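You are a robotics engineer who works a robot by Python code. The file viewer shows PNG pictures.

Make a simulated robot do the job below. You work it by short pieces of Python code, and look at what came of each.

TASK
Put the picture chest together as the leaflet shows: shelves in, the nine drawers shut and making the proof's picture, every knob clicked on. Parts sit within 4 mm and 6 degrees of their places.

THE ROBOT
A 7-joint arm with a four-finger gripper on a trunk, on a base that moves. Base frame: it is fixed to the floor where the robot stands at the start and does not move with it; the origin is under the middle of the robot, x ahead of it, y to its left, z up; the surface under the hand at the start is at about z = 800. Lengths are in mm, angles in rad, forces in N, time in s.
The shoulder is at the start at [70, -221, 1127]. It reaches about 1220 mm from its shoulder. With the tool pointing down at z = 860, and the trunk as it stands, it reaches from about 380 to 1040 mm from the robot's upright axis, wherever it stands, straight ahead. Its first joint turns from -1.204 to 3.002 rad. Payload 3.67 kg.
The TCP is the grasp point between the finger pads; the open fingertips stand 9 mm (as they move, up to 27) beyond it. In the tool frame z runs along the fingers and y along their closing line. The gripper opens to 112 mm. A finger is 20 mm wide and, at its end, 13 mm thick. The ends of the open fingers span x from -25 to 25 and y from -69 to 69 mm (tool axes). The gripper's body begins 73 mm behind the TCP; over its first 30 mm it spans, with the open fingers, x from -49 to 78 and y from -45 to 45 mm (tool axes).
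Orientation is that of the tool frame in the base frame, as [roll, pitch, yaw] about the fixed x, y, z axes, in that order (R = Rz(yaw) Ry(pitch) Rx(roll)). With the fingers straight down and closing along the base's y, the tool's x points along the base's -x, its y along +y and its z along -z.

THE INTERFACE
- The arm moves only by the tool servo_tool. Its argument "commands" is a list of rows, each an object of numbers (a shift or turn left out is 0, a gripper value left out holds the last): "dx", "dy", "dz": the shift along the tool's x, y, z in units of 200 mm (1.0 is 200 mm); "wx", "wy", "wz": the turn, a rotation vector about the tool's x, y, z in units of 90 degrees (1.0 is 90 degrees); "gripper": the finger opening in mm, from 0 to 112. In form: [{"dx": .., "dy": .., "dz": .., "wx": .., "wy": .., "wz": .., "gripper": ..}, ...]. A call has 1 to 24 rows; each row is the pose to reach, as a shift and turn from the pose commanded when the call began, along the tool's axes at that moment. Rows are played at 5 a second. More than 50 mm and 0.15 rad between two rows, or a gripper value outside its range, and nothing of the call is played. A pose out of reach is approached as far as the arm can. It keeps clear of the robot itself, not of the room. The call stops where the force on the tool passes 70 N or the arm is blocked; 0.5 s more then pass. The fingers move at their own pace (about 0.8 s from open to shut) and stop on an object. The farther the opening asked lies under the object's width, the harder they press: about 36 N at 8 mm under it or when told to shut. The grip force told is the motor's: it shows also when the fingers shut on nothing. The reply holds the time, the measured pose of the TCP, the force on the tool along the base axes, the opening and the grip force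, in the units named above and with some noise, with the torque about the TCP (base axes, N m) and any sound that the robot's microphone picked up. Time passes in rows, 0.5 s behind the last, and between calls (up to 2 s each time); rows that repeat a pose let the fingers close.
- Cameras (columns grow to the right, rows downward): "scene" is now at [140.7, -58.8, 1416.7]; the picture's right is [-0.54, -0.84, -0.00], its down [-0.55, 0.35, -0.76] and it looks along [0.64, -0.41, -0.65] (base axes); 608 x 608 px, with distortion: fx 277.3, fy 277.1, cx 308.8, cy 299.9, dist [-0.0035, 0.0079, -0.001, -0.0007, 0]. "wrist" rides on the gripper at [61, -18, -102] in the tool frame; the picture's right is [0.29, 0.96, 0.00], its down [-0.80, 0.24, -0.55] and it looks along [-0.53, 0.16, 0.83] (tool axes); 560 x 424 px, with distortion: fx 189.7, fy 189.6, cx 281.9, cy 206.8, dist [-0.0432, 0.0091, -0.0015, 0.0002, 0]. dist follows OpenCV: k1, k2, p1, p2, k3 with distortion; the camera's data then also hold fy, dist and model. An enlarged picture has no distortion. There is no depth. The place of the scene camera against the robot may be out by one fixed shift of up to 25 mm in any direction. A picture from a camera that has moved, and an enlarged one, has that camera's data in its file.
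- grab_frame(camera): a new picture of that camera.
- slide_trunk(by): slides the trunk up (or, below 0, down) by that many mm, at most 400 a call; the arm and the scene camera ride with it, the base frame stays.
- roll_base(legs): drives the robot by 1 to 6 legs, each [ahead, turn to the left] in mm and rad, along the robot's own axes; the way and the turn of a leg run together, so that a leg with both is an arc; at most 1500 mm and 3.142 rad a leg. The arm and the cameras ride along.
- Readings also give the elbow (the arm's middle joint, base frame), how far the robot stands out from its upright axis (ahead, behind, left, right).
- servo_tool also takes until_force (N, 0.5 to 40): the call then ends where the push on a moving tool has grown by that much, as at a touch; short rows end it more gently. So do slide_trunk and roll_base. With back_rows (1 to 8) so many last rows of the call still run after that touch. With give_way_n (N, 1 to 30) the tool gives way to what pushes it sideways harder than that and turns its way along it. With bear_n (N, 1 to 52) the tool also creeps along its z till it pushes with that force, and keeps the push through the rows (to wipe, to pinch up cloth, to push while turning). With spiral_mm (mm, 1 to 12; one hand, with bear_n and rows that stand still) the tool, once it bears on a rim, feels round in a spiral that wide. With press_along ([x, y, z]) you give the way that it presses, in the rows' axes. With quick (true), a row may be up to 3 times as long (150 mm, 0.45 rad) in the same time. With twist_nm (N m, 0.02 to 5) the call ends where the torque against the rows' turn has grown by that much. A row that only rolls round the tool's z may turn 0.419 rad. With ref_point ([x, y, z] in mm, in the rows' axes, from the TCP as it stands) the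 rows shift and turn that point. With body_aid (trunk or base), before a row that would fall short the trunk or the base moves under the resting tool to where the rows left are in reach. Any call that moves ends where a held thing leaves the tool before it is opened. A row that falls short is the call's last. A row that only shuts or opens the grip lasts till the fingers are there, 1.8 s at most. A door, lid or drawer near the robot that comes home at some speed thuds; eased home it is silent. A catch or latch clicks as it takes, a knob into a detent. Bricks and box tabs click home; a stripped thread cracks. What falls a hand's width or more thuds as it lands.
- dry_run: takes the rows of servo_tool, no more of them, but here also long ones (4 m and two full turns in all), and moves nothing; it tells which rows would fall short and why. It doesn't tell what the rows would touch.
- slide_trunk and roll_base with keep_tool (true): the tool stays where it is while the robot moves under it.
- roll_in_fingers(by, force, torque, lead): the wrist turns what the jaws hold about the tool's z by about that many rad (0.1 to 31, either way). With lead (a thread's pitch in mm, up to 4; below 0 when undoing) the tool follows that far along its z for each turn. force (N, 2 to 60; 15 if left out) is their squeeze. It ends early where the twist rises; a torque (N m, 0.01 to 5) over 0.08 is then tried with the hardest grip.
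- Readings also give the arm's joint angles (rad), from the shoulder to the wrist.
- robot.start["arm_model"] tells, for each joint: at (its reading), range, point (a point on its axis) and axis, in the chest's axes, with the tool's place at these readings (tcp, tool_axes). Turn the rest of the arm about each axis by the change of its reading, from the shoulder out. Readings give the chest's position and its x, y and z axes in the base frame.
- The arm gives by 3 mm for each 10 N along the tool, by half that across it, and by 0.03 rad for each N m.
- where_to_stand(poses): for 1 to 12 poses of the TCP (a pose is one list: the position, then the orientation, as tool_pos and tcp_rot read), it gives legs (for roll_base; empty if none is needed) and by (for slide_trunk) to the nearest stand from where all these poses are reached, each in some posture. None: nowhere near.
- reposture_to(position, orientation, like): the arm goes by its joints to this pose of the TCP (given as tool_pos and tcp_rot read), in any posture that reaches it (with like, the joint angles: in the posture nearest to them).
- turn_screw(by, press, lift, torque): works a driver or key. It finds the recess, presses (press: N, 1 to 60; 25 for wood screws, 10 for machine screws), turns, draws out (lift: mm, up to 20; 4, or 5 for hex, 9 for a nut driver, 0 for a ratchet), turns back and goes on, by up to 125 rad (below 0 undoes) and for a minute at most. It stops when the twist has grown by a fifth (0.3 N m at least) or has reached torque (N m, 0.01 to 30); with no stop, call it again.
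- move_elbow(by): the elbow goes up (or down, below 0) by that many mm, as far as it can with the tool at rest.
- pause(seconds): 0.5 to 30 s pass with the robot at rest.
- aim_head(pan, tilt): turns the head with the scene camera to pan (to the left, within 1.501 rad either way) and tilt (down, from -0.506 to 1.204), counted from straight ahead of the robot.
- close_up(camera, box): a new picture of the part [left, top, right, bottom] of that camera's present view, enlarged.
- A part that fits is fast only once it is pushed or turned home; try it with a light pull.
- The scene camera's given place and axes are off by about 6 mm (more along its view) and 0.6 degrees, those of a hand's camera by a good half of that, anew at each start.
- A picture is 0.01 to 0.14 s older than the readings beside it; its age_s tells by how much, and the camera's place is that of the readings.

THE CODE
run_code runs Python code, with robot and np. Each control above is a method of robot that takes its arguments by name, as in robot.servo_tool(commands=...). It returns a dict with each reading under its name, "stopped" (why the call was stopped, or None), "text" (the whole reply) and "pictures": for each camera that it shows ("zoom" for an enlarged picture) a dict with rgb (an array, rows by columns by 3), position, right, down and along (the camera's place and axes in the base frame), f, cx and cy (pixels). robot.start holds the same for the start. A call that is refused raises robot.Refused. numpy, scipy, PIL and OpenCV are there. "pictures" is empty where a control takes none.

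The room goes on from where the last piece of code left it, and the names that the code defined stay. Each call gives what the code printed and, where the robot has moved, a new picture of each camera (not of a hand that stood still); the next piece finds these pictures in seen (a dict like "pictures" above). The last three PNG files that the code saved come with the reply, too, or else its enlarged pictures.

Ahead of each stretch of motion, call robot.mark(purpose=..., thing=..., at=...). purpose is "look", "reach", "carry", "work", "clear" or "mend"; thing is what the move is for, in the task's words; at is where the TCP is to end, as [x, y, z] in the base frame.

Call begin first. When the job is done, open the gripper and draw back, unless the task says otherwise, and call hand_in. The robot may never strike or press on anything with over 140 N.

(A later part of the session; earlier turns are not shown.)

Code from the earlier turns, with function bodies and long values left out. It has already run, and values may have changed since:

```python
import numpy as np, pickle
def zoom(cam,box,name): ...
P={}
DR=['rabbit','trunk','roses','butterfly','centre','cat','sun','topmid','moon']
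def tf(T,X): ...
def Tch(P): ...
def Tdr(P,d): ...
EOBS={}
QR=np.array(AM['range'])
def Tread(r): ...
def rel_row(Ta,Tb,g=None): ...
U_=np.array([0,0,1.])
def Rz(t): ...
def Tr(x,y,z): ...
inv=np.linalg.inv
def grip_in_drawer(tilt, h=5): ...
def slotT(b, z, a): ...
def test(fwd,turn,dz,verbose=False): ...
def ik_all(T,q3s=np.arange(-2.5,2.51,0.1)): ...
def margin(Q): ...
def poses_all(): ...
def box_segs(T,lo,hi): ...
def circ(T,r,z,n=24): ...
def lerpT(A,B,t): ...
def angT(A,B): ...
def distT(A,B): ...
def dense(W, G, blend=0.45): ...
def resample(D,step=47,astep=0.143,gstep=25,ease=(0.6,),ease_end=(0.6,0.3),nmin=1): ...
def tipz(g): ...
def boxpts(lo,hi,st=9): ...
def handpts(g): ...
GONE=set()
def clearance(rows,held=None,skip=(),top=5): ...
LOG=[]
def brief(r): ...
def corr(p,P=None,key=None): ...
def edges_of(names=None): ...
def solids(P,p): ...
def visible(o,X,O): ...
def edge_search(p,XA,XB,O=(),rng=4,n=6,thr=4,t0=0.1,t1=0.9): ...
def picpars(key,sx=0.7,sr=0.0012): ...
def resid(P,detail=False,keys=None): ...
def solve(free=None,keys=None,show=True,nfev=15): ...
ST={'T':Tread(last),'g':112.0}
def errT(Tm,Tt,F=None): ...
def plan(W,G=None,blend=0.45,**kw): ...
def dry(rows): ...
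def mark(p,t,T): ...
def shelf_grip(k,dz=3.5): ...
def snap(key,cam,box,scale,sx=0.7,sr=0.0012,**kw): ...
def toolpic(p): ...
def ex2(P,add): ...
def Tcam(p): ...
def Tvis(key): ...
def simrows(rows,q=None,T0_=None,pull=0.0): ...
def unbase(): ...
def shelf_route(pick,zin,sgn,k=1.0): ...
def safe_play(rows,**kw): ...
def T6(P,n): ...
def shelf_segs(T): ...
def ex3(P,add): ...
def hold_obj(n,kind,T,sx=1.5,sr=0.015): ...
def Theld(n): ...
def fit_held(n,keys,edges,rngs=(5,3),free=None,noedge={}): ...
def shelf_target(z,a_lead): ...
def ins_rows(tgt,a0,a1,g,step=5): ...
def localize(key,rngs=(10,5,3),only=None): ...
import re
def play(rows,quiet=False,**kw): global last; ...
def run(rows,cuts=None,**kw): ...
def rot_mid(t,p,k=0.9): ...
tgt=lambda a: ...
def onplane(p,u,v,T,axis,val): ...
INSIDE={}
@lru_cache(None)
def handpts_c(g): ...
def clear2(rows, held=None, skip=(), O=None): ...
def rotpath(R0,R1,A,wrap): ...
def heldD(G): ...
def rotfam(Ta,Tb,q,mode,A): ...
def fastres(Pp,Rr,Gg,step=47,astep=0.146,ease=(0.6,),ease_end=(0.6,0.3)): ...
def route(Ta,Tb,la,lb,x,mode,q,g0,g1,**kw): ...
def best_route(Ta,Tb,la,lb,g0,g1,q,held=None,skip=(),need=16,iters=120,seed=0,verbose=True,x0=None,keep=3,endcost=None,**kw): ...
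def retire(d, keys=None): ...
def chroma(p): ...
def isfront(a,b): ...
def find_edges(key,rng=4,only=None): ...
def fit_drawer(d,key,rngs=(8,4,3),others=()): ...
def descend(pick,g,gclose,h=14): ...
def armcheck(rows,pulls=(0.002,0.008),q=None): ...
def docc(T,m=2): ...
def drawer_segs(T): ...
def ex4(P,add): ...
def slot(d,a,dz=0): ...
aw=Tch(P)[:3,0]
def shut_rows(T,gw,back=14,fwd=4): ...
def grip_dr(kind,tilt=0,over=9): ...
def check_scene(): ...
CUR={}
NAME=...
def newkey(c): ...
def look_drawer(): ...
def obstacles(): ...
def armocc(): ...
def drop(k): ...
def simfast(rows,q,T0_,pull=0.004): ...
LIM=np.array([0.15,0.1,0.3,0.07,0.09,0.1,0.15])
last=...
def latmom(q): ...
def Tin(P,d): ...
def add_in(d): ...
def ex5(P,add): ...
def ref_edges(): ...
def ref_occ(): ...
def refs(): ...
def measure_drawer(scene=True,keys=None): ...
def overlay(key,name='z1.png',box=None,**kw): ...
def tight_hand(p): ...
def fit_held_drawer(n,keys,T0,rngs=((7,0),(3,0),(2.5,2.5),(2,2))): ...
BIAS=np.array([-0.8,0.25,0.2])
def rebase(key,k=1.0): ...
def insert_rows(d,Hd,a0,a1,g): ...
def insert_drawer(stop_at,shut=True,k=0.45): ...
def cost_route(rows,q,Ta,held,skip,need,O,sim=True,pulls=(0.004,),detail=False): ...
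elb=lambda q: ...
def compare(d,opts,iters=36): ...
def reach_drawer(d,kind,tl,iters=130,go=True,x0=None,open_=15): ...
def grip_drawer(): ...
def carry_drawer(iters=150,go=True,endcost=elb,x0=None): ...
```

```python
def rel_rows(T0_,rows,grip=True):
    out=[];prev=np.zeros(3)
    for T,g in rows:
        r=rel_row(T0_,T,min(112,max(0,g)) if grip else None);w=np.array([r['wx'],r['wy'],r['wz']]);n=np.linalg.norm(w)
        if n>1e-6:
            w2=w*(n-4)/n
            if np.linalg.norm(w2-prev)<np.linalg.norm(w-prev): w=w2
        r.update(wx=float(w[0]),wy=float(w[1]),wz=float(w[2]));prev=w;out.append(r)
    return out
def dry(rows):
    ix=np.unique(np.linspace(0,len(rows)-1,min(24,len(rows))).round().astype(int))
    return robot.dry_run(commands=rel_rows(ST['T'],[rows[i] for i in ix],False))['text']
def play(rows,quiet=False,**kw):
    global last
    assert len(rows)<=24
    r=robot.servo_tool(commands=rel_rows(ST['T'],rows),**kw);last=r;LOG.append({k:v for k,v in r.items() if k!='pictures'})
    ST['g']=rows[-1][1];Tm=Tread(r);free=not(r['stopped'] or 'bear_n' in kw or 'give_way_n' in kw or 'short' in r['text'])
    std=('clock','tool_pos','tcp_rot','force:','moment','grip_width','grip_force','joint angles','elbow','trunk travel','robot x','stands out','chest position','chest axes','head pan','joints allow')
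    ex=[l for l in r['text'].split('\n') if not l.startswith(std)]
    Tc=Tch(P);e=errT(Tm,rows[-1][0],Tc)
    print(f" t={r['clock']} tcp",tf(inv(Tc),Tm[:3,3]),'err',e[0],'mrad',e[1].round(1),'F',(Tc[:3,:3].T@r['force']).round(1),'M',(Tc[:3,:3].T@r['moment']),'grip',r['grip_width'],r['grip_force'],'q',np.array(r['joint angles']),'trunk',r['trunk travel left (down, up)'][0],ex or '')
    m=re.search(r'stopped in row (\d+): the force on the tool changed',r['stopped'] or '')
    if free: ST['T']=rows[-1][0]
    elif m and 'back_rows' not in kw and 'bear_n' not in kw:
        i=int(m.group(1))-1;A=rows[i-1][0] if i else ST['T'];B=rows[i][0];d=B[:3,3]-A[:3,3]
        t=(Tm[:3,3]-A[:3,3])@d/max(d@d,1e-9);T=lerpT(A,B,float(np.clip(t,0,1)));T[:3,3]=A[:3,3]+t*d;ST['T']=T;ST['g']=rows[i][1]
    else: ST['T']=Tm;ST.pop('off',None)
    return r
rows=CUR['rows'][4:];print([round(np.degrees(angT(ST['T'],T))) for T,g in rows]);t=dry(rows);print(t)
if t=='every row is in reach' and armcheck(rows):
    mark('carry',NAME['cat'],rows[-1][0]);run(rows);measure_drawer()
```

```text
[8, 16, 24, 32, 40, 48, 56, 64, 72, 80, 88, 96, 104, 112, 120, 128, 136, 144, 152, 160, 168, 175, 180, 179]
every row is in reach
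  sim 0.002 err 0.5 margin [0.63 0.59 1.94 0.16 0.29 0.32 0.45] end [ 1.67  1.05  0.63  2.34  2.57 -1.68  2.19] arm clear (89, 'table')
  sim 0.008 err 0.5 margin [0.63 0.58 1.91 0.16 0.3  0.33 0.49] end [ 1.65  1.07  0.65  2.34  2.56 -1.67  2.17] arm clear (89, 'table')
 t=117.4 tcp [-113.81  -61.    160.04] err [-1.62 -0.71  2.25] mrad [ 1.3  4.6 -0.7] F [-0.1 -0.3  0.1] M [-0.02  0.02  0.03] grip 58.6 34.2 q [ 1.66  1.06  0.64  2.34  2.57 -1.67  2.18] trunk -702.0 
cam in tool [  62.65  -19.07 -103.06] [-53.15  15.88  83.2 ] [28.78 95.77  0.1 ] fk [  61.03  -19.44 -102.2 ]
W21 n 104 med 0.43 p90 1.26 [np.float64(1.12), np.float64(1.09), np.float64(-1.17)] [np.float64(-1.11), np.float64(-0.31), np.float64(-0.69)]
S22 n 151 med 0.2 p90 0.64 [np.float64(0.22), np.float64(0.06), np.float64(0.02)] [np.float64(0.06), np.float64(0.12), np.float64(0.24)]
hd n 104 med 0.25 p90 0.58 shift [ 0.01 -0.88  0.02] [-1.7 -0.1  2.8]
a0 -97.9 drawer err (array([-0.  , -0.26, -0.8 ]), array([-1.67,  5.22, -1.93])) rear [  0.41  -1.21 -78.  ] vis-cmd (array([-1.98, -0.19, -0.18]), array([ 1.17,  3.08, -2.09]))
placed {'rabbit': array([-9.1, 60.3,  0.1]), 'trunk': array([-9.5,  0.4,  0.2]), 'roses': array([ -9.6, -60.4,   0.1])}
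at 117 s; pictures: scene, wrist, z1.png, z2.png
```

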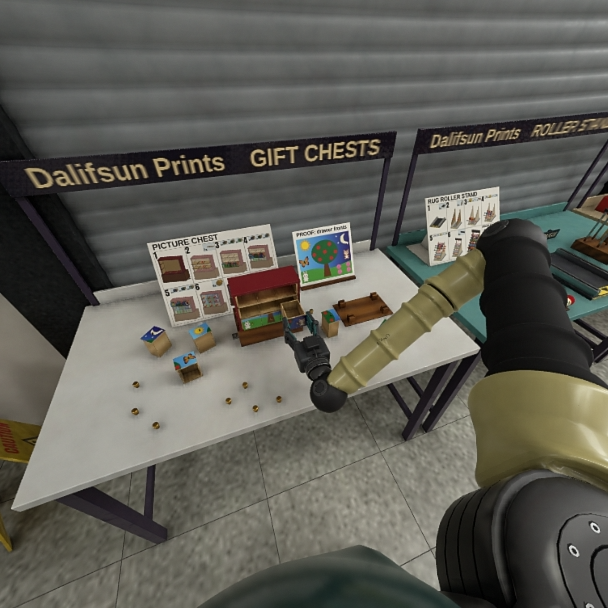

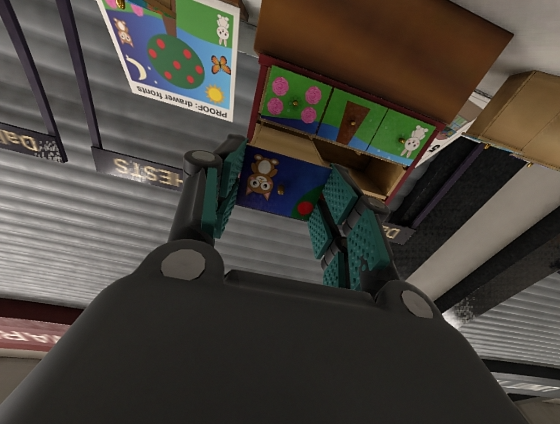

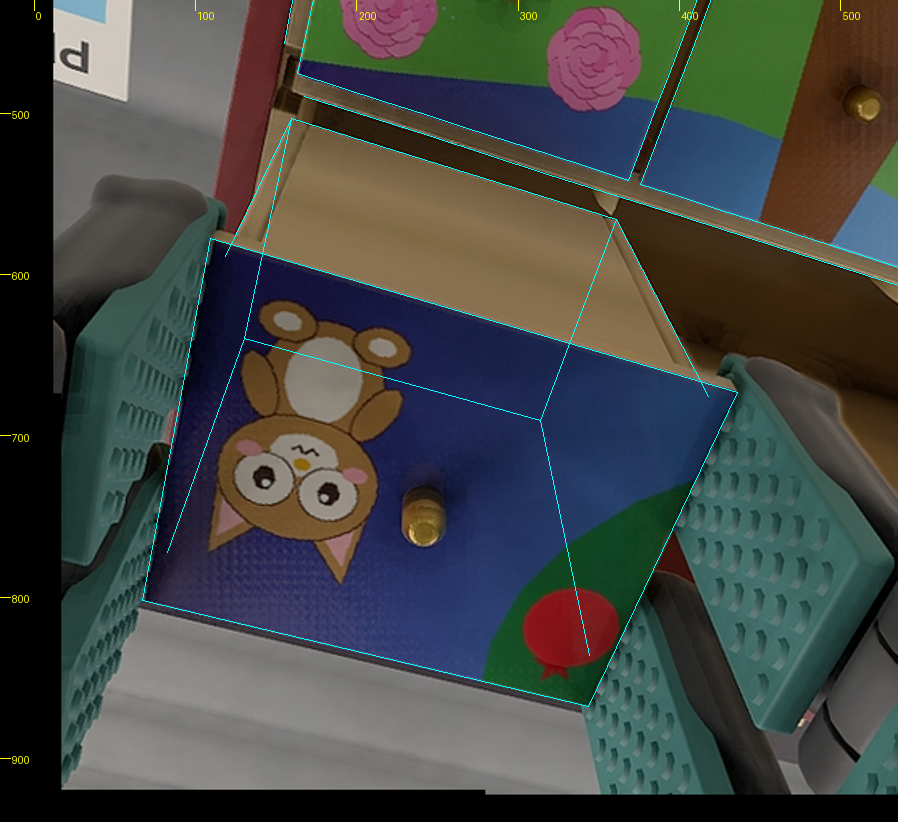

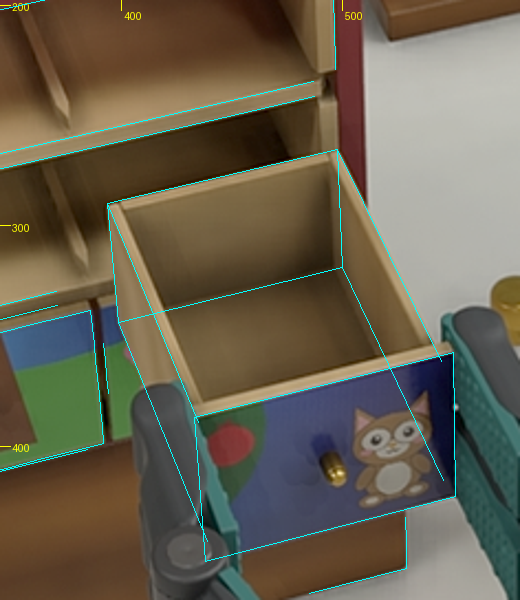

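```python
ok=insert_drawer(-9.5);print(ok)
if ok:
    check_scene()
    res=compare('centre',[('up',0),('down',0),('left',0),('right',0)])
    res=compare('butterfly',[('up',0),('down',0),('left',0),('right',0)])
```

```text
lead 9.0 a1 -22.0 16 10 clear (2.7, 'in_roses') to loose parts (60, '')
 t=121.1 tcp [-37.54 -59.41 158.24] err [0.71 0.75 1.51] mrad [-4.6 -2.3 -0.5] F [-0.6 -0.6 -0.1] M [0. 0. 0.] grip 58.6 33.7 q [ 1.69  1.03  0.68  2.2   2.64 -1.55  2.22] trunk -702.0 
 t=125.0 tcp [-36.02 -60.17 156.84] err [-4.92 -0.01  0.11] mrad [-2.6  1.4  0.5] F [-1.4  0.1 -0.3] M [ 0.02  0.03 -0.05] grip 20.3 0.0 q [ 1.7   1.02  0.68  2.2   2.65 -1.55  2.23] trunk -701.0 ["stopped in row 10: the force on the tool changed by as much as was asked; the commanded pose now lies on the row's line, as far along as the tool got"]
tips at a -9.2
True
scene check {'butterfly': 'ok', 'centre': '?(0.38,0,0)', 'sun': 'ok', 'topmid': 'ok', 'moon': 'ok', 'k0': 'ok', 'k1': 'ok', 'k2': 'ok', 'k3': 'ok', 'k4': 'ok', 'k5': 'ok', 'k6': 'ok', 'k7': '?(0.58,0,-1)', 'k8': '?(0.33,-2,0)'}
centre up 0 pick clear [(60, '')] insert clear (60, '')
   cost 37.1 j A 0.00 n 20 path 372 rot 2.61 cl (32.3, 'centre.peg') q [1.9  1.64 1.05 1.96 1.47 1.4  1.55] marg [0.81 0.77 1.51 0.23 0.26 0.46 0.79] dq 0.27 trav (7.9, -676)
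   cost 23.1 c A -0.33 n 15 path 412 rot 1.84 cl (24.1, 'peg_cat') q [ 1.64  0.9   0.68  2.33 -0.47  1.79  2.2 ] marg [1.06 0.92 1.51 0.06 1.41 0.2  0.75] dq 0.17 trav (5.3, -613)
   total 60.2
centre down 0 pick clear [(60, '')] insert clear (55.2, 'k6')
   cost 39.2 j A 0.23 n 36 path 351 rot 4.96 cl (28.0, 'peg_cat') q [ 2.4   0.4  -0.6   1.96  0.39 -0.39  0.17] marg [0.34 0.8  1.91 0.25 0.25 0.45 0.8 ] dq 0.11 trav (9.6, -607)
   cost 27.2 c A -0.59 n 16 path 421 rot 2.01 cl (20.8, 'peg_cat') q [ 1.94 -0.25 -0.16  2.33  0.41  1.84  0.37] marg [0.53 0.15 1.98 0.07 2.34 0.16 2.63] dq 0.2 trav (5.1, -542)
   total 66.4
centre left 0 pick clear [(60, '')] insert clear (60, '')
   cost 34.1 j A -0.17 n 28 path 428 rot 3.68 cl (41.1, 'peg_cat') q [ 2.28  0.26 -0.7   1.96  0.83 -0.5   1.38] marg [0.33 0.66 1.86 0.17 0.25 0.44 0.8 ] dq 0.15 trav (9.1, -551)
   cost 27.4 j A 0.04 n 17 path 412 rot 2.05 cl (25.0, 'peg_cat') q [ 1.94 -0.21 -0.14  2.33  0.38  1.85  1.9 ] marg [0.63 0.17 1.88 0.07 1.95 0.15 1.1 ] dq 0.19 trav (5.9, -455)
   total 61.5
centre right 0 pick clear [(60, '')] insert clear (60, '')
   cost 46.5 j A 0.08 n 44 path 379 rot 6.12 cl (28.6, 'peg_cat') q [ 2.49  0.53 -0.52  1.96 -0.12 -0.37 -0.96] marg [0.37 0.93 1.9  0.25 0.26 0.44 0.8 ] dq 0.11 trav (10.9, -614)
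   cost 26.2 j A -0.03 n 18 path 442 rot 2.21 cl (24.9, 'peg_cat') q [ 1.83  0.67  0.4   2.33 -0.3   1.9  -2.24] marg [0.21 0.94 1.96 0.07 2.21 0.1  0.76] dq 0.2 trav (7.9, -570)
   total 72.7
butterfly up 0 pick clear [(42.7, 'sun')] insert clear (60, '')
   cost 58.1 j A -0.26 n 41 path 945 rot 5.22 cl (26.3, 'table') q [ 2.22 -0.12  0.26  1.69 -0.26 -0.55  0.53] marg [0.73 0.28 1.8  0.07 0.26 0.07 0.79] dq 0.16 trav (12.9, -464)
   cost 28.0 j A -0.16 n 25 path 274 rot 3.29 cl (23.4, 'in_rabbit') q [ 1.24  0.93  1.18  2.3  -0.56  1.73  1.9 ] marg [0.75 0.28 1.39 0.17 2.3  0.27 1.1 ] dq 0.11 trav (8.2, -379)
   total 86.1
butterfly down 0 pick clear [(42.7, 'sun')] insert clear (46.5, 'k6')
   cost 30.7 c A 0.72 n 26 path 376 rot 3.39 cl (25.8, 'chest') q [2.12 0.12 0.52 1.69 2.31 0.7  0.94] marg [0.67 0.47 1.9  0.2  0.13 0.45 0.8 ] dq 0.17 trav (7.4, -464)
   cost 27.7 j A -0.05 n 25 path 281 rot 3.29 cl (22.7, 'chest') q [ 1.42  0.86  0.97  2.3   2.66 -1.8   2.02] marg [0.83 0.53 1.6  0.15 0.2  0.2  0.98] dq 0.13 trav (6.8, -385)
   total 58.5
butterfly left 0 pick clear [(30.0, 'sun')] insert clear (60, '')
   cost 24.5 j A 0.02 n 19 path 373 rot 2.36 cl (23.2, 'chest') q [ 2.19 -0.02  0.36  1.69  2.63  0.59  2.29] marg [0.75 0.38 1.88 0.22 0.1  0.43 0.71] dq 0.15 trav (5.7, -467)
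   cost 31.0 j A 0.02 n 24 path 288 rot 3.06 cl (23.5, 'in_rabbit') q [ 1.98 -0.28 -0.03  2.3   0.48  1.81  1.84] marg [0.68 0.1  2.2  0.2  0.26 0.19 0.7 ] dq 0.16 trav (5.7, -138)
   total 55.5
butterfly right 0 pick clear [(30.0, 'sun')] insert clear (60, '')
   cost 63.2 j A -1.63 n 39 path 505 rot 5.39 cl (22.8, 'chest') q [ 1.82  0.43  1.02  1.69  1.77  1.11 -0.37] marg [ 0.61  0.67  1.53  0.05 -0.04  0.17  0.8 ] dq 0.24 trav (15.2, -449)
   cost 28.4 j A -0.04 n 26 path 280 rot 3.36 cl (23.7, 'in_rabbit') q [ 1.11  0.95  1.32  2.3   2.54 -1.69  0.26] marg [1.16 0.83 1.24 0.16 0.32 0.32 2.63] dq 0.16 trav (7.2, -448)
   total 91.6
at 125 s; pictures: scene, wrist
```

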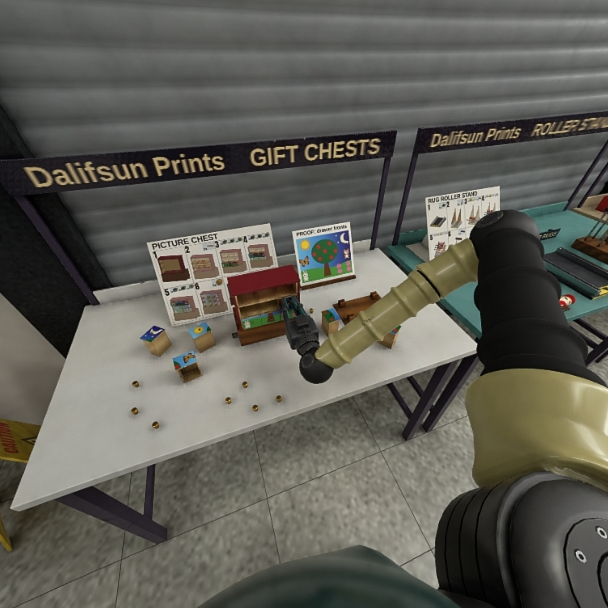

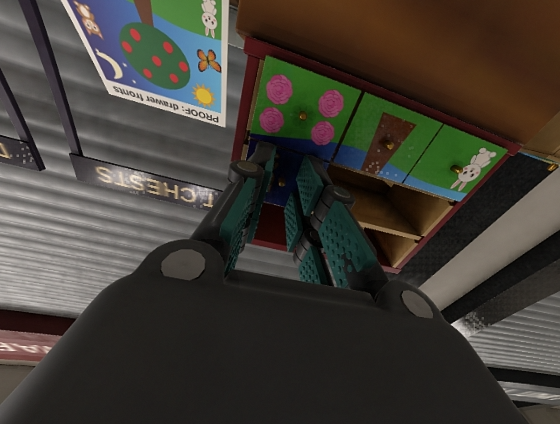

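```python
if reach_drawer('butterfly','left',0) and look_drawer() and grip_drawer() and carry_drawer(endcost=None): measure_drawer()
```

```text
cost 23.8 j A -0.05 n 18 path 367 rot 2.32 cl (26.1, 'chest') q [ 2.2  -0.03  0.36  1.69  2.64  0.59  2.28] marg [0.75 0.37 1.9  0.22 0.09 0.46 0.72] dq 0.14 trav (5.8, -464)
[14.1, 25.1, 37.2, 35.6, 36.1, 29.5, 31.3, 36.3, 38.0, 38.5, 41.4, 36.3, 31.7, 26.1, 27.3, 29.6, 31.0, 26.7] (26.1, 'chest')
  sim 0.002 err 0.5 margin [0.75 0.35 1.91 0.22 0.09 0.46 0.76] end [ 2.2  -0.05  0.33  1.69  2.69  0.58  2.24] arm clear (80, 'chest')
  sim 0.008 err 0.5 margin [0.76 0.41 1.9  0.22 0.09 0.46 0.66] end [2.18 0.01 0.39 1.69 2.55 0.61 2.34] arm clear (80, 'chest')
 t=129.2 tcp [-62.83 270.64 128.64] err [-2.09 -0.11  0.36] mrad [1.9 0.9 1.2] F [ 0.4 -0.2  0.8] M [-0.01  0.02 -0.01] grip 61.1 0.2 q [2.16 0.05 0.44 1.7  2.46 0.64 2.41] trunk -701.0 
lean [0.0, -0.0003, 1.0]
cam in tool [  60.05  -19.34 -101.23] [-53.06  16.03  83.24] [28.88 95.74 -0.02] fk [  62.14  -19.4  -100.59]
W23 n 32 med 0.36 p90 0.63 drawer in tool [ 1.73 -2.05 50.26] vis-cmd (array([-2.22,  1.25, -0.22]), array([1.68, 1.33, 1.58]))
moved 0.05
descent clear (29.6, 'sun')
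 t=130.8 tcp [-60.49 269.95  97.34] err [ 0.2  -0.8   2.06] mrad [-0.2 -4.7 -4.1] F [-0.8  0.5  1.3] M [ 0.06  0.03 -0.02] grip 45.3 32.2 q [2.12 0.03 0.42 1.68 2.44 0.6  2.43] trunk -701.0 
   cost 25.7 j A 0.02 n 23 path 260 rot 3.04 cl (19.6, 'in_rabbit') q [ 1.97 -0.28 -0.03  2.3   0.48  1.81  1.85] marg [0.71 0.1  2.13 0.2  0.42 0.19 0.59] dq 0.15 trav (5.7, -137)
[22.9, 28.8, 33.3, 37.5, 41.6, 43.8, 50.6, 48.8, 45.8, 43.6, 42.1, 40.5, 37.8, 34.7, 31.4, 28.3, 25.2, 22.5, 20.7, 19.6, 18.9, 18.0, 10.5] (19.6, 'in_rabbit')
  sim 0.002 err 0.3 margin [0.7  0.09 2.13 0.2  0.42 0.19 0.59] end [ 1.97 -0.28 -0.03  2.3   0.48  1.81  1.85] arm clear (113, 'table')
  sim 0.008 err 0.3 margin [0.72 0.11 2.13 0.2  0.43 0.19 0.58] end [ 1.97 -0.27 -0.03  2.3   0.48  1.81  1.84] arm clear (113, 'table')
 t=136.0 tcp [-115.26   60.37  157.24] err [-1.77  0.45 -0.29] mrad [4.  0.2 1.5] F [ 0.7  1.  -1.3] M [0.03 0.07 0.03] grip 45.3 32.5 q [ 1.98 -0.24 -0.01  2.31  0.45  1.83  1.81] trunk -701.0 
cam in tool [  60.53  -18.76 -103.15] [-52.96  15.83  83.33] [28.93 95.73  0.2 ] fk [  61.19  -19.73 -102.41]
W24 n 59 med 0.39 p90 1.23 [np.float64(0.42), np.float64(0.61), np.float64(0.73)] [np.float64(-0.89), np.float64(0.13), np.float64(-0.37)]
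hd n 58 med 0.28 p90 0.98 shift [-0.13 -0.   -0.5 ] [-0.1 -0.3 -1.2]
a0 -98.0 drawer err (array([ 0.  ,  0.71, -0.08]), array([3.73, 2.76, 2.54])) rear [ -0.91  -0.29 -78.  ] vis-cmd (array([-2.52,  0.54, -0.02]), array([2.55, 2.61, 2.87]))
placed {'rabbit': array([-9.1, 60.3,  0.1]), 'trunk': array([-9.5,  0.4,  0.2]), 'roses': array([ -9.6, -60.4,   0.1]), 'cat': array([ -9.3, -60.3,   0. ])}
at 136 s; pictures: scene, wrist, z1.png
```

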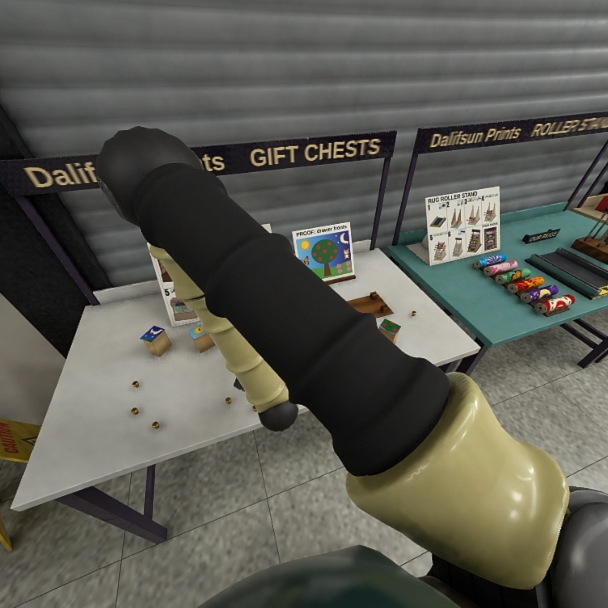

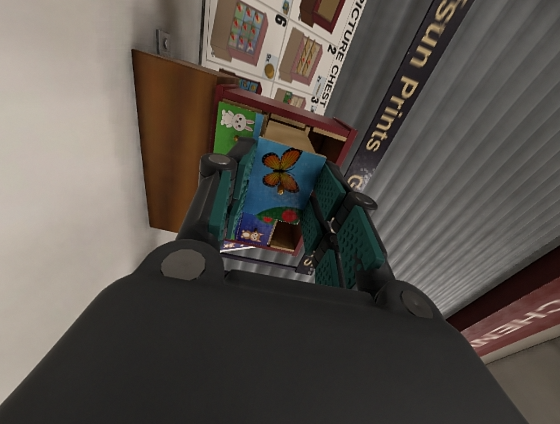

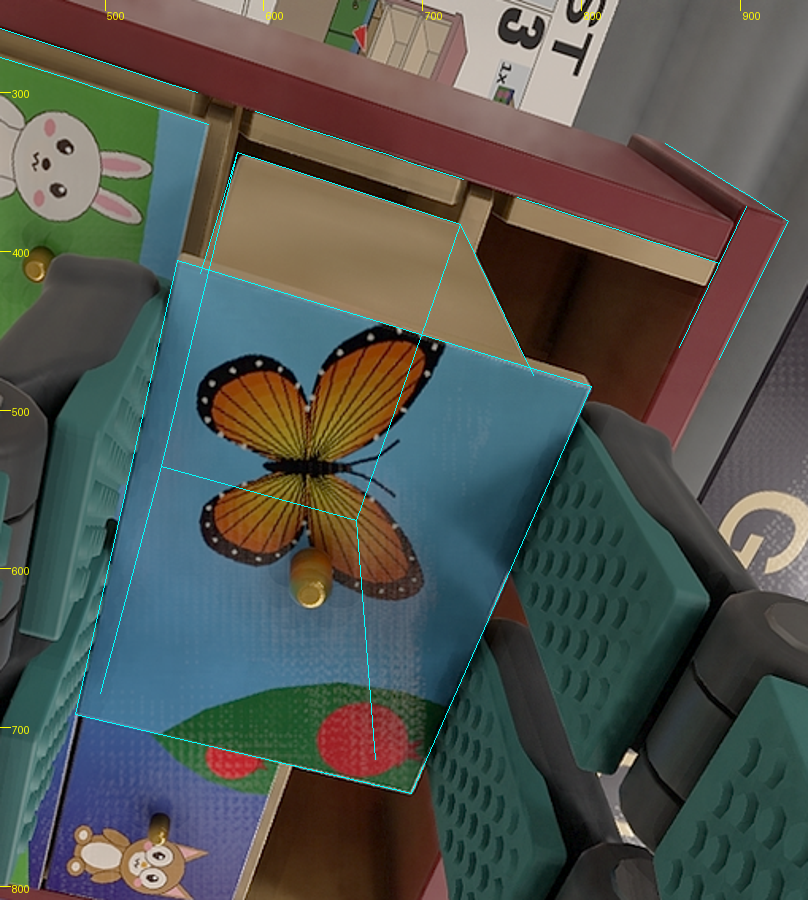

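```python
ok=insert_drawer(-9.3);print(ok)
if ok:
    check_scene()
    res=compare('centre',[('up',0),('down',0),('left',0)])
```

```text
lead 8.5 a1 -21.3 16 10 clear (3.1, 'in_rabbit') to loose parts (60, '')
 t=139.6 tcp [-39.71  60.02 154.94] err [-0.41  0.34 -1.  ] mrad [3.2 0.4 1.2] F [ 0.5 -1.1 -0.1] M [-0.01 -0.    0.03] grip 45.3 32.4 q [ 2.   -0.2  -0.05  2.17  0.38  1.69  1.76] trunk -701.0 
 t=142.9 tcp [-34.74  59.37 156.14] err [-3.69 -0.31  0.2 ] mrad [ 1.2 -4.6  5.2] F [-2.1 -0.7 -0.2] M [0.02 0.01 0.07] grip 19.4 0.5 q [ 2.   -0.2  -0.05  2.16  0.38  1.68  1.75] trunk -699.0 ["stopped in row 10: the force on the tool changed by as much as was asked; the commanded pose now lies on the row's line, as far along as the tool got"]
tips at a -7.8
True
scene check {'centre': '?(0.71,0,0)', 'sun': 'ok', 'topmid': '?(-0.18,4,4)', 'moon': 'ok', 'k0': 'ok', 'k1': 'ok', 'k2': 'ok', 'k3': 'ok', 'k4': 'ok', 'k5': 'ok', 'k6': '?(0.37,-2,-4)', 'k7': '?(0.29,-1,1)', 'k8': 'ok'}
centre up 0 pick clear [(60, '')] insert clear (60, '')
   cost 30.2 j A 0.03 n 23 path 478 rot 2.96 cl (41.3, 'centre') q [ 2.72  0.89 -0.37  1.96  2.09  0.63  1.36] marg [0.25 0.21 2.2  0.12 0.78 0.3  1.24] dq 0.14 trav (6.2, -628)
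   cost 33.0 j A 0.00 n 20 path 436 rot 2.53 cl (17.7, 'peg_cat') q [ 1.93  0.38  0.19  2.33 -0.07  1.95  2.8 ] marg [0.28 0.69 2.21 0.06 0.79 0.04 0.18] dq 0.22 trav (8.0, -608)
   total 63.2
centre down 0 pick clear [(60, '')] insert clear (55.2, 'k6')
   cost 23.9 c A -0.25 n 15 path 467 rot 1.84 cl (39.8, 'centre.peg') q [ 2.58  0.67 -0.46  1.96 -0.6  -0.43  1.02] marg [0.37 0.21 2.05 0.11 2.26 0.3  1.26] dq 0.19 trav (6.6, -593)
   cost 26.4 j A 0.00 n 17 path 439 rot 2.12 cl (25.7, 'topmid') q [ 1.87  0.6   0.34  2.33 -0.24  1.92 -0.59] marg [0.16 0.99 1.91 0.08 1.96 0.07 1.99] dq 0.2 trav (8.3, -599)
   total 50.3
centre left 0 pick clear [(60, '')] insert clear (60, '')
   cost 23.5 c A -0.30 n 15 path 476 rot 1.83 cl (36.2, 'chest') q [ 2.38  0.37 -0.62  1.96  0.5  -0.41  1.65] marg [0.41 0.21 1.94 0.12 2.36 0.31 1.25] dq 0.2 trav (5.1, -535)
   cost 27.3 c A -0.61 n 17 path 424 rot 2.03 cl (22.9, 'topmid.peg') q [ 1.96 -0.12 -0.08  2.33  0.32  1.89  1.8 ] marg [0.52 0.29 1.96 0.07 2.31 0.1  1.2 ] dq 0.21 trav (5.1, -525)
   total 50.8
at 143 s; pictures: scene, wrist
```

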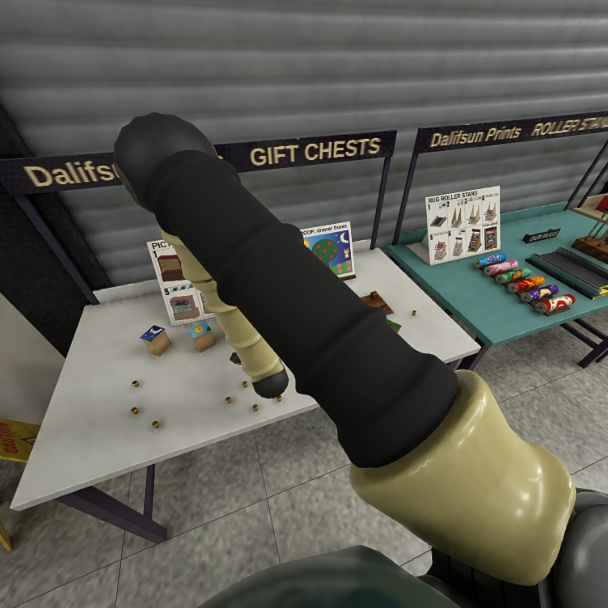

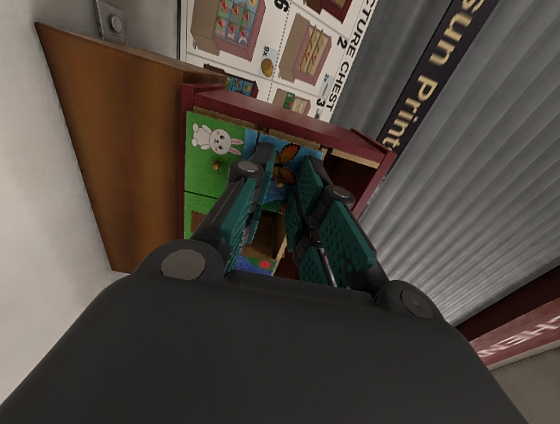

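```python
if reach_drawer('centre','left',0) and look_drawer() and grip_drawer() and carry_drawer(endcost=None,x0=[-20,0,110,-60,0,60,0,0,70,30]): measure_drawer()
```

```text
cost 23.3 c A -0.23 n 15 path 468 rot 1.81 cl (43.0, 'in_butterfly') q [ 2.42  0.42 -0.59  1.96  0.31 -0.39  1.81] marg [0.41 0.21 1.98 0.1  2.47 0.31 1.19] dq 0.2 trav (5.1, -546)
[12.2, 25.4, 43.0, 48.0, 51.7, 57.7, 60, 60, 60, 60, 60, 51.4, 42.0, 33.8, 26.7] (42.0, 'centre')
  sim 0.002 err 0.6 margin [0.42 0.21 1.98 0.1  2.47 0.31 1.17] end [ 2.42  0.43 -0.58  1.96  0.27 -0.38  1.84] arm clear (95, 'k6')
  sim 0.008 err 0.6 margin [0.41 0.22 1.97 0.1  2.47 0.31 1.23] end [ 2.41  0.41 -0.6   1.96  0.36 -0.39  1.76] arm clear (95, 'k6')
 t=147.0 tcp [-146.18 -359.16  128.64] err [-0.43  0.66  0.36] mrad [ 3.5 -2.5  3.4] F [-0.3 -0.2 -0.2] M [0.02 0.04 0.02] grip 60.9 0.1 q [ 2.43  0.43 -0.58  1.96  0.25 -0.38  1.85] trunk -699.0 
lean [0.0001, -0.0005, 1.0]
cam in tool [  60.16  -17.4  -101.93] [-53.23  16.26  83.08] [29.01 95.7  -0.13] fk [  59.79  -17.02 -101.06]
W26 n 34 med 0.21 p90 0.84 drawer in tool [ 0.86  0.67 50.91] vis-cmd (array([-1.2 ,  0.02,  0.42]), array([ 1.5 , -2.19,  4.84]))
moved 0.0
descent clear (60, '')
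 t=149.4 tcp [-145.29 -360.23   94.74] err [ 0.46 -0.41 -0.54] mrad [-1.   0.5 -1.3] F [ 0.   0.5 -0.1] M [ 0.01 -0.03  0.  ] grip 45.7 30.4 q [ 2.37  0.46 -0.55  1.95  0.26 -0.34  1.85] trunk -699.0 
   cost 22.3 j A -0.00 n 16 path 399 rot 1.84 cl (21.3, 'peg_cat') q [ 1.94 -0.27 -0.17  2.33  0.42  1.83  1.96] marg [0.55 0.12 2.   0.07 2.4  0.18 1.03] dq 0.18 trav (5.0, -545)
[24.3, 26.3, 26.4, 28.2, 32.0, 25.7, 32.1, 35.2, 43.1, 35.3, 31.7, 29.5, 21.3, 21.4, 17.5, 9.1] (21.3, 'peg_cat')
  sim 0.002 err 0.5 margin [0.55 0.11 2.   0.07 2.4  0.18 1.01] end [ 1.94 -0.28 -0.17  2.33  0.42  1.83  1.97] arm clear (113, 'table')
  sim 0.008 err 0.5 margin [0.55 0.17 2.   0.07 2.4  0.15 1.08] end [ 1.95 -0.21 -0.13  2.33  0.38  1.85  1.9 ] arm clear (113, 'table')
 t=153.4 tcp [-115.67   -0.54  159.04] err [-2.19 -0.17  1.51] mrad [-1.   4.2  0.5] F [-0.2 -0.1 -0.6] M [-0.01  0.02 -0.02] grip 45.7 31.0 q [ 1.96 -0.17 -0.11  2.34  0.36  1.87  1.86] trunk -699.0 
cam in tool [  61.95  -18.87 -102.66] [-53.2   15.9   83.17] [28.81 95.75  0.13] fk [  61.21  -17.61 -102.24]
W27 n 83 med 0.49 p90 1.39 [np.float64(0.27), np.float64(0.36), np.float64(-0.55)] [np.float64(-0.31), np.float64(0.19), np.float64(0.16)]
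hd n 49 med 0.18 p90 0.66 shift [-0.14 -0.02  0.12] [-1.9  4.  -1.2]
a0 -98.5 drawer err (array([-0.  ,  0.95,  0.27]), array([0.23, 7.37, 3.63])) rear [ -1.23  -0.31 -78.  ] vis-cmd (array([-2.39,  0.82,  0.32]), array([-0.95,  5.43, -0.43]))
placed {'rabbit': array([-9.1, 60.3,  0.1]), 'trunk': array([-9.4,  0.5,  0.2]), 'roses': array([ -9.6, -60.4,   0.1]), 'cat': array([ -9.3, -60.3,   0. ]), 'butterfly': array([-9.2, 59.9, -0.2])}
at 153 s; pictures: scene, wrist, z1.png
```

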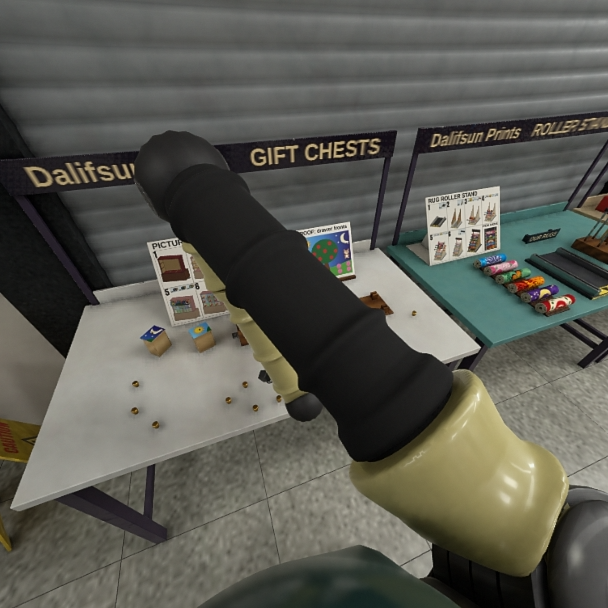

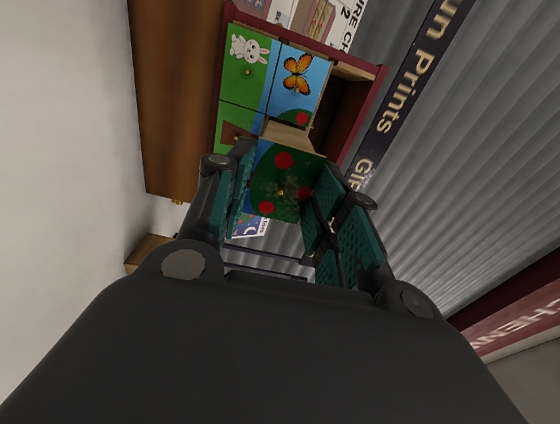

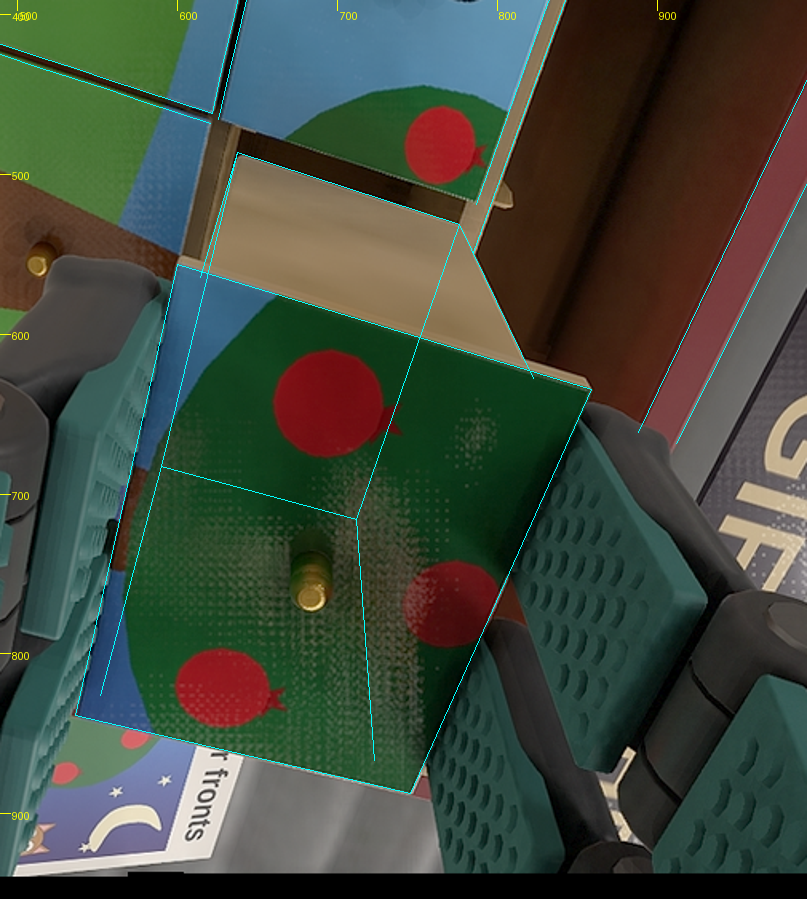

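```python
ok=insert_drawer(-9.4);print(ok)
if ok:
    check_scene()
    res=compare('topmid',[('down',0),('left',0),('right',0)])
    res=compare('sun',[('left',0),('right',0)],30)
    res=compare('moon',[('left',0),('right',0)],30)
```

```text
lead 9.3 a1 -22.2 16 10 clear (3.2, 'in_trunk') to loose parts (60, '')
 t=157.3 tcp [-40.34  -1.8  156.94] err [-0.79 -1.36  1.08] mrad [-2.8 -0.8  3.6] F [ 0.2 -0.  -0.1] M [ 0.   -0.01  0.  ] grip 45.7 31.1 q [ 1.98 -0.16 -0.15  2.2   0.31  1.72  1.83] trunk -699.0 
 t=161.0 tcp [-34.97  -1.15 156.54] err [-3.78 -0.72  0.68] mrad [0.2 1.1 4.6] F [-2.3 -0.   0.5] M [-0.02  0.02 -0.03] grip 19.5 0.2 q [ 1.98 -0.16 -0.16  2.19  0.3   1.71  1.83] trunk -699.0 ["stopped in row 10: the force on the tool changed by as much as was asked; the commanded pose now lies on the row's line, as far along as the tool got"]
tips at a -8.2
True
scene check {'sun': 'ok', 'topmid': '?(-0.17,4,4)', 'moon': 'ok', 'k0': 'ok', 'k1': 'ok', 'k2': 'ok', 'k3': 'ok', 'k4': 'ok', 'k5': 'ok', 'k6': 'ok', 'k7': '?(0.30,-1,3)', 'k8': 'ok'}
topmid down 0 pick clear [(33.4, 'chest')] insert clear (60, '')
   cost 19.2 c A -0.16 n 14 path 309 rot 1.62 cl (24.5, 'chest') q [ 2.33  0.34 -0.26  1.83 -0.07 -0.46  1.37] marg [0.53 0.23 2.27 0.09 2.53 0.27 1.18] dq 0.2 trav (5.3, -450)
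   cost 27.6 j A 0.10 n 23 path 292 rot 3.01 cl (18.3, 'peg_centre') q [ 2.    0.55  0.29  2.39 -0.16  1.9  -0.54] marg [0.32 0.74 2.28 0.06 2.07 0.1  1.64] dq 0.2 trav (8.8, -496)
   total 46.9
topmid left 0 pick clear [(27.8, 'plinth')] insert clear (60, '')
   cost 20.8 c A -0.10 n 17 path 267 rot 2.12 cl (25.2, 'chest') q [ 2.25  0.11 -0.45  1.83  0.58 -0.53  2.41] marg [0.5  0.25 2.12 0.11 2.28 0.27 0.59] dq 0.18 trav (6.0, -402)
   cost 27.3 c A -0.34 n 19 path 323 rot 2.08 cl (17.5, 'peg_centre') q [ 2.05 -0.27 -0.16  2.39  0.39  1.79  1.95] marg [0.45 0.1  2.12 0.07 2.17 0.22 0.6 ] dq 0.2 trav (5.6, -402)
   total 48.0
topmid right 0 pick clear [(27.8, 'plinth')] insert clear (60, '')
   cost 21.6 c A 0.34 n 17 path 310 rot 2.16 cl (27.2, 'chest') q [ 1.93 -0.29 -0.93  1.83 -1.81  0.98  1.95] marg [0.83 0.11 1.63 0.08 1.05 0.27 1.05] dq 0.17 trav (5.5, -315)
   cost 31.0 j A 0.02 n 24 path 293 rot 3.16 cl (17.9, 'peg_centre') q [ 2.07 -0.11 -0.07  2.39  0.3   1.85 -1.37] marg [0.71 0.13 1.66 0.07 1.06 0.12 1.08] dq 0.19 trav (9.1, -363)
   total 52.6
sun left 0 pick clear [(54.9, 'plinth')] insert clear (60, '')
   cost 22.3 j A -0.04 n 15 path 348 rot 1.75 cl (25.9, 'peg_butterfly') q [ 2.15 -0.15  0.06  1.47  0.05 -0.68  1.58] marg [0.64 0.24 2.36 0.23 2.55 0.27 1.17] dq 0.22 trav (5.2, -165)
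   cost 23.2 j A 0.06 n 18 path 327 rot 2.19 cl (19.0, 'in_butterfly') q [ 1.8   0.68  0.61  2.36 -0.23  1.9   0.73] marg [0.71 0.26 1.96 0.08 2.45 0.1  1.44] dq 0.19 trav (7.3, -382)
   total 45.6
sun right 0 pick clear [(31.3, 'chest')] insert clear (60, '')
   cost 25.7 j A 0.02 n 22 path 314 rot 2.9 cl (24.6, 'peg_butterfly') q [1.78 0.46 1.04 1.47 1.82 1.16 2.36] marg [0.96 0.25 1.53 0.29 1.04 0.26 0.65] dq 0.15 trav (5.6, -244)
   cost 37.3 j A 0.20 n 26 path 640 rot 3.4 cl (21.0, 'in_butterfly') q [ 1.07  0.98  1.47  2.36  2.59 -1.66  0.15] marg [1.2  0.86 1.09 0.12 0.28 0.34 0.66] dq 0.14 trav (9.3, -423)
   total 63.0
moon left 0 pick clear [(55.9, 'sun')] insert clear (60, '')
   cost 26.1 j A -0.01 n 16 path 470 rot 1.85 cl (33.9, 'in_butterfly') q [ 2.01 -0.23  0.18  1.13 -0.09 -0.87  1.27] marg [0.66 0.17 2.36 0.22 2.55 0.26 1.17] dq 0.22 trav (6.2, -205)
   cost 29.1 j A 0.09 n 18 path 545 rot 2.03 cl (22.7, 'peg_cat') q [ 1.93  0.96  0.42  2.41 -0.45  1.72  0.71] marg [0.56 0.18 2.15 0.06 2.31 0.29 1.73] dq 0.21 trav (7.8, -469)
   total 55.3
moon right 0 pick clear [(55.9, 'sun')] insert clear (60, '')
   cost 26.9 j A 0.00 n 20 path 442 rot 2.56 cl (24.8, 'chest') q [1.67 0.2  1.15 1.13 1.84 1.26 1.79] marg [0.93 0.25 1.41 0.27 1.02 0.24 1.12] dq 0.12 trav (5.5, -191)
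   cost 33.0 j A 0.05 n 22 path 590 rot 2.8 cl (23.2, 'chest') q [ 1.25  1.25  1.23  2.41  2.55 -1.5   0.34] marg [1.3  0.61 0.98 0.08 0.31 0.51 1.22] dq 0.19 trav (9.3, -515)
   total 59.9
at 161 s; pictures: scene, wrist
```

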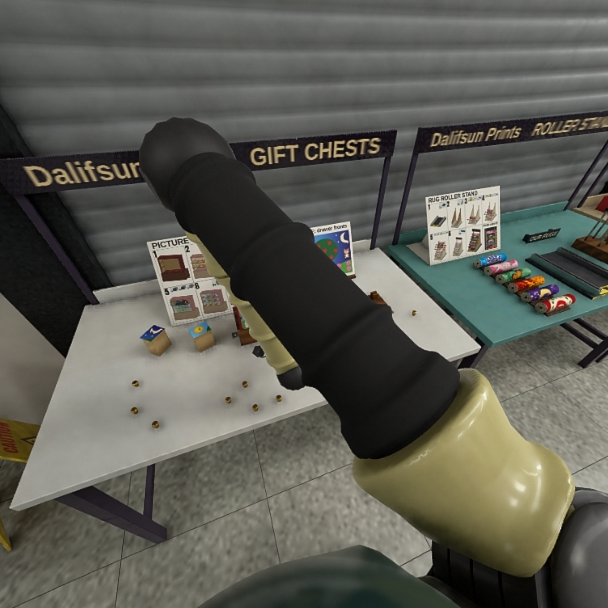

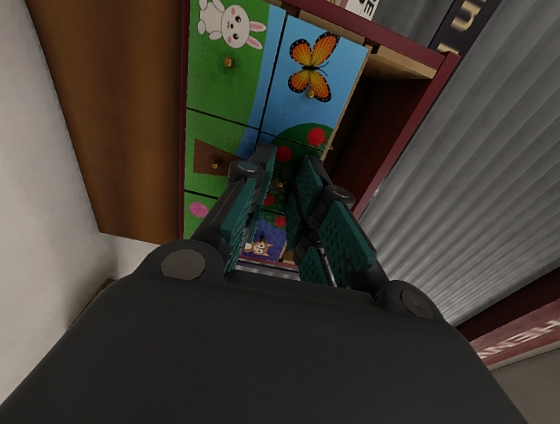

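```python
if reach_drawer('topmid','left',0) and look_drawer() and grip_drawer() and carry_drawer(endcost=None,x0=[-50,0,70,-70,0,40,0,0,60,30]): measure_drawer()
```

```text
cost 20.6 c A -0.10 n 17 path 259 rot 2.12 cl (25.4, 'chest') q [ 2.24  0.1  -0.46  1.83  0.61 -0.53  2.39] marg [0.52 0.25 2.11 0.15 2.25 0.27 0.62] dq 0.19 trav (6.0, -399)
[12.9, 24.4, 30.7, 34.9, 32.7, 28.2, 26.2, 25.4, 30.0, 38.5, 36.1, 32.1, 25.4, 26.4, 34.2, 34.8, 26.7] (25.4, 'chest')
  sim 0.002 err 0.5 margin [0.52 0.25 2.12 0.15 2.3  0.27 0.58] end [ 2.25  0.12 -0.44  1.83  0.56 -0.52  2.42] arm clear (97, 'k6')
  sim 0.008 err 0.7 margin [0.51 0.26 2.08 0.15 2.17 0.27 0.67] end [ 2.23  0.07 -0.49  1.83  0.69 -0.56  2.33] arm clear (97, 'k6')
 t=165.0 tcp [ -33.98 -200.53  128.44] err [ 0.25 -1.94  0.16] mrad [-2.8  2.8  3.1] F [-0.6 -0.  -0.1] M [ 0.01 -0.01  0.  ] grip 60.0 0.2 q [ 2.26  0.14 -0.43  1.83  0.52 -0.51  2.46] trunk -699.0 
lean [-0.0001, -0.0004, 1.0]
cam in tool [  58.9   -18.78 -102.93] [-52.96  15.93  83.31] [28.9  95.74  0.07] fk [  60.44  -17.68 -102.08]
W29 n 32 med 0.31 p90 0.79 drawer in tool [ 1.34 -1.1  50.55] vis-cmd (array([-1.23, -1.13,  0.06]), array([-1.28,  1.06,  3.39]))
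moved 0.02
descent clear (27.4, 'plinth')
 t=167.0 tcp [ -35.12 -199.65   95.84] err [-0.87 -1.05  0.56] mrad [-3.5 -2.2 -5. ] F [ 0.1 -1.   1.5] M [ 0.01 -0.02  0.01] grip 45.8 33.9 q [ 2.21  0.15 -0.41  1.81  0.54 -0.46  2.45] trunk -699.0 
   cost 22.6 j A -0.07 n 17 path 325 rot 2.09 cl (16.9, 'peg_centre') q [ 2.05 -0.27 -0.16  2.39  0.39  1.79  1.94] marg [0.54 0.09 2.14 0.07 2.3  0.21 0.56] dq 0.18 trav (5.3, -384)
[24.4, 32.7, 41.5, 60, 60, 60, 60, 57.4, 42.8, 28.6, 27.4, 22.2, 17.4, 16.9, 19.6, 17.9, 10.1] (16.9, 'peg_centre')
  sim 0.002 err 0.4 margin [0.54 0.08 2.14 0.07 2.3  0.22 0.56] end [ 2.05 -0.28 -0.16  2.39  0.4   1.79  1.95] arm clear (95, 'chest')
  sim 0.008 err 0.4 margin [0.54 0.11 2.14 0.07 2.29 0.21 0.57] end [ 2.05 -0.25 -0.14  2.39  0.38  1.8   1.92] arm clear (95, 'chest')
 t=171.0 tcp [-114.88   -0.06  205.34] err [-1.4  -0.8   1.51] mrad [-3.   3.2  1.5] F [ 0.4  0.4 -0.9] M [-0.01 -0.01 -0.03] grip 45.8 34.5 q [ 2.07 -0.18 -0.11  2.4   0.34  1.82  1.85] trunk -699.0 
cam in tool [  61.48  -18.15 -103.16] [-53.17  15.86  83.19] [28.72 95.79  0.09] fk [  61.51  -18.7  -102.41]
W30 n 105 med 0.37 p90 1.98 [np.float64(0.53), np.float64(0.54), np.float64(-1.35)] [np.float64(-2.66), np.float64(-0.27), np.float64(0.86)]
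hd n 48 med 0.29 p90 0.72 shift [ 0.07 -0.33  0.23] [ 0.6  4.3 -2.3]
a0 -98.3 drawer err (array([0.  , 0.1 , 0.13]), array([-1.63,  2.47,  6.18])) rear [ -0.58  -0.06 -78.  ] vis-cmd (array([-2.03,  0.15,  0.55]), array([-4.  ,  3.1 ,  1.88]))
placed {'rabbit': array([-9.1, 60.3,  0.1]), 'trunk': array([-9.3,  0.6,  0.1]), 'roses': array([ -9.4, -60.3,   0.1]), 'cat': array([ -9.3, -60.3,   0. ]), 'butterfly': array([-9.3, 59.5, -0.2]), 'centre': array([-9.3,  0.1, -0. ])}
at 171 s; pictures: scene, wrist, z1.png
```

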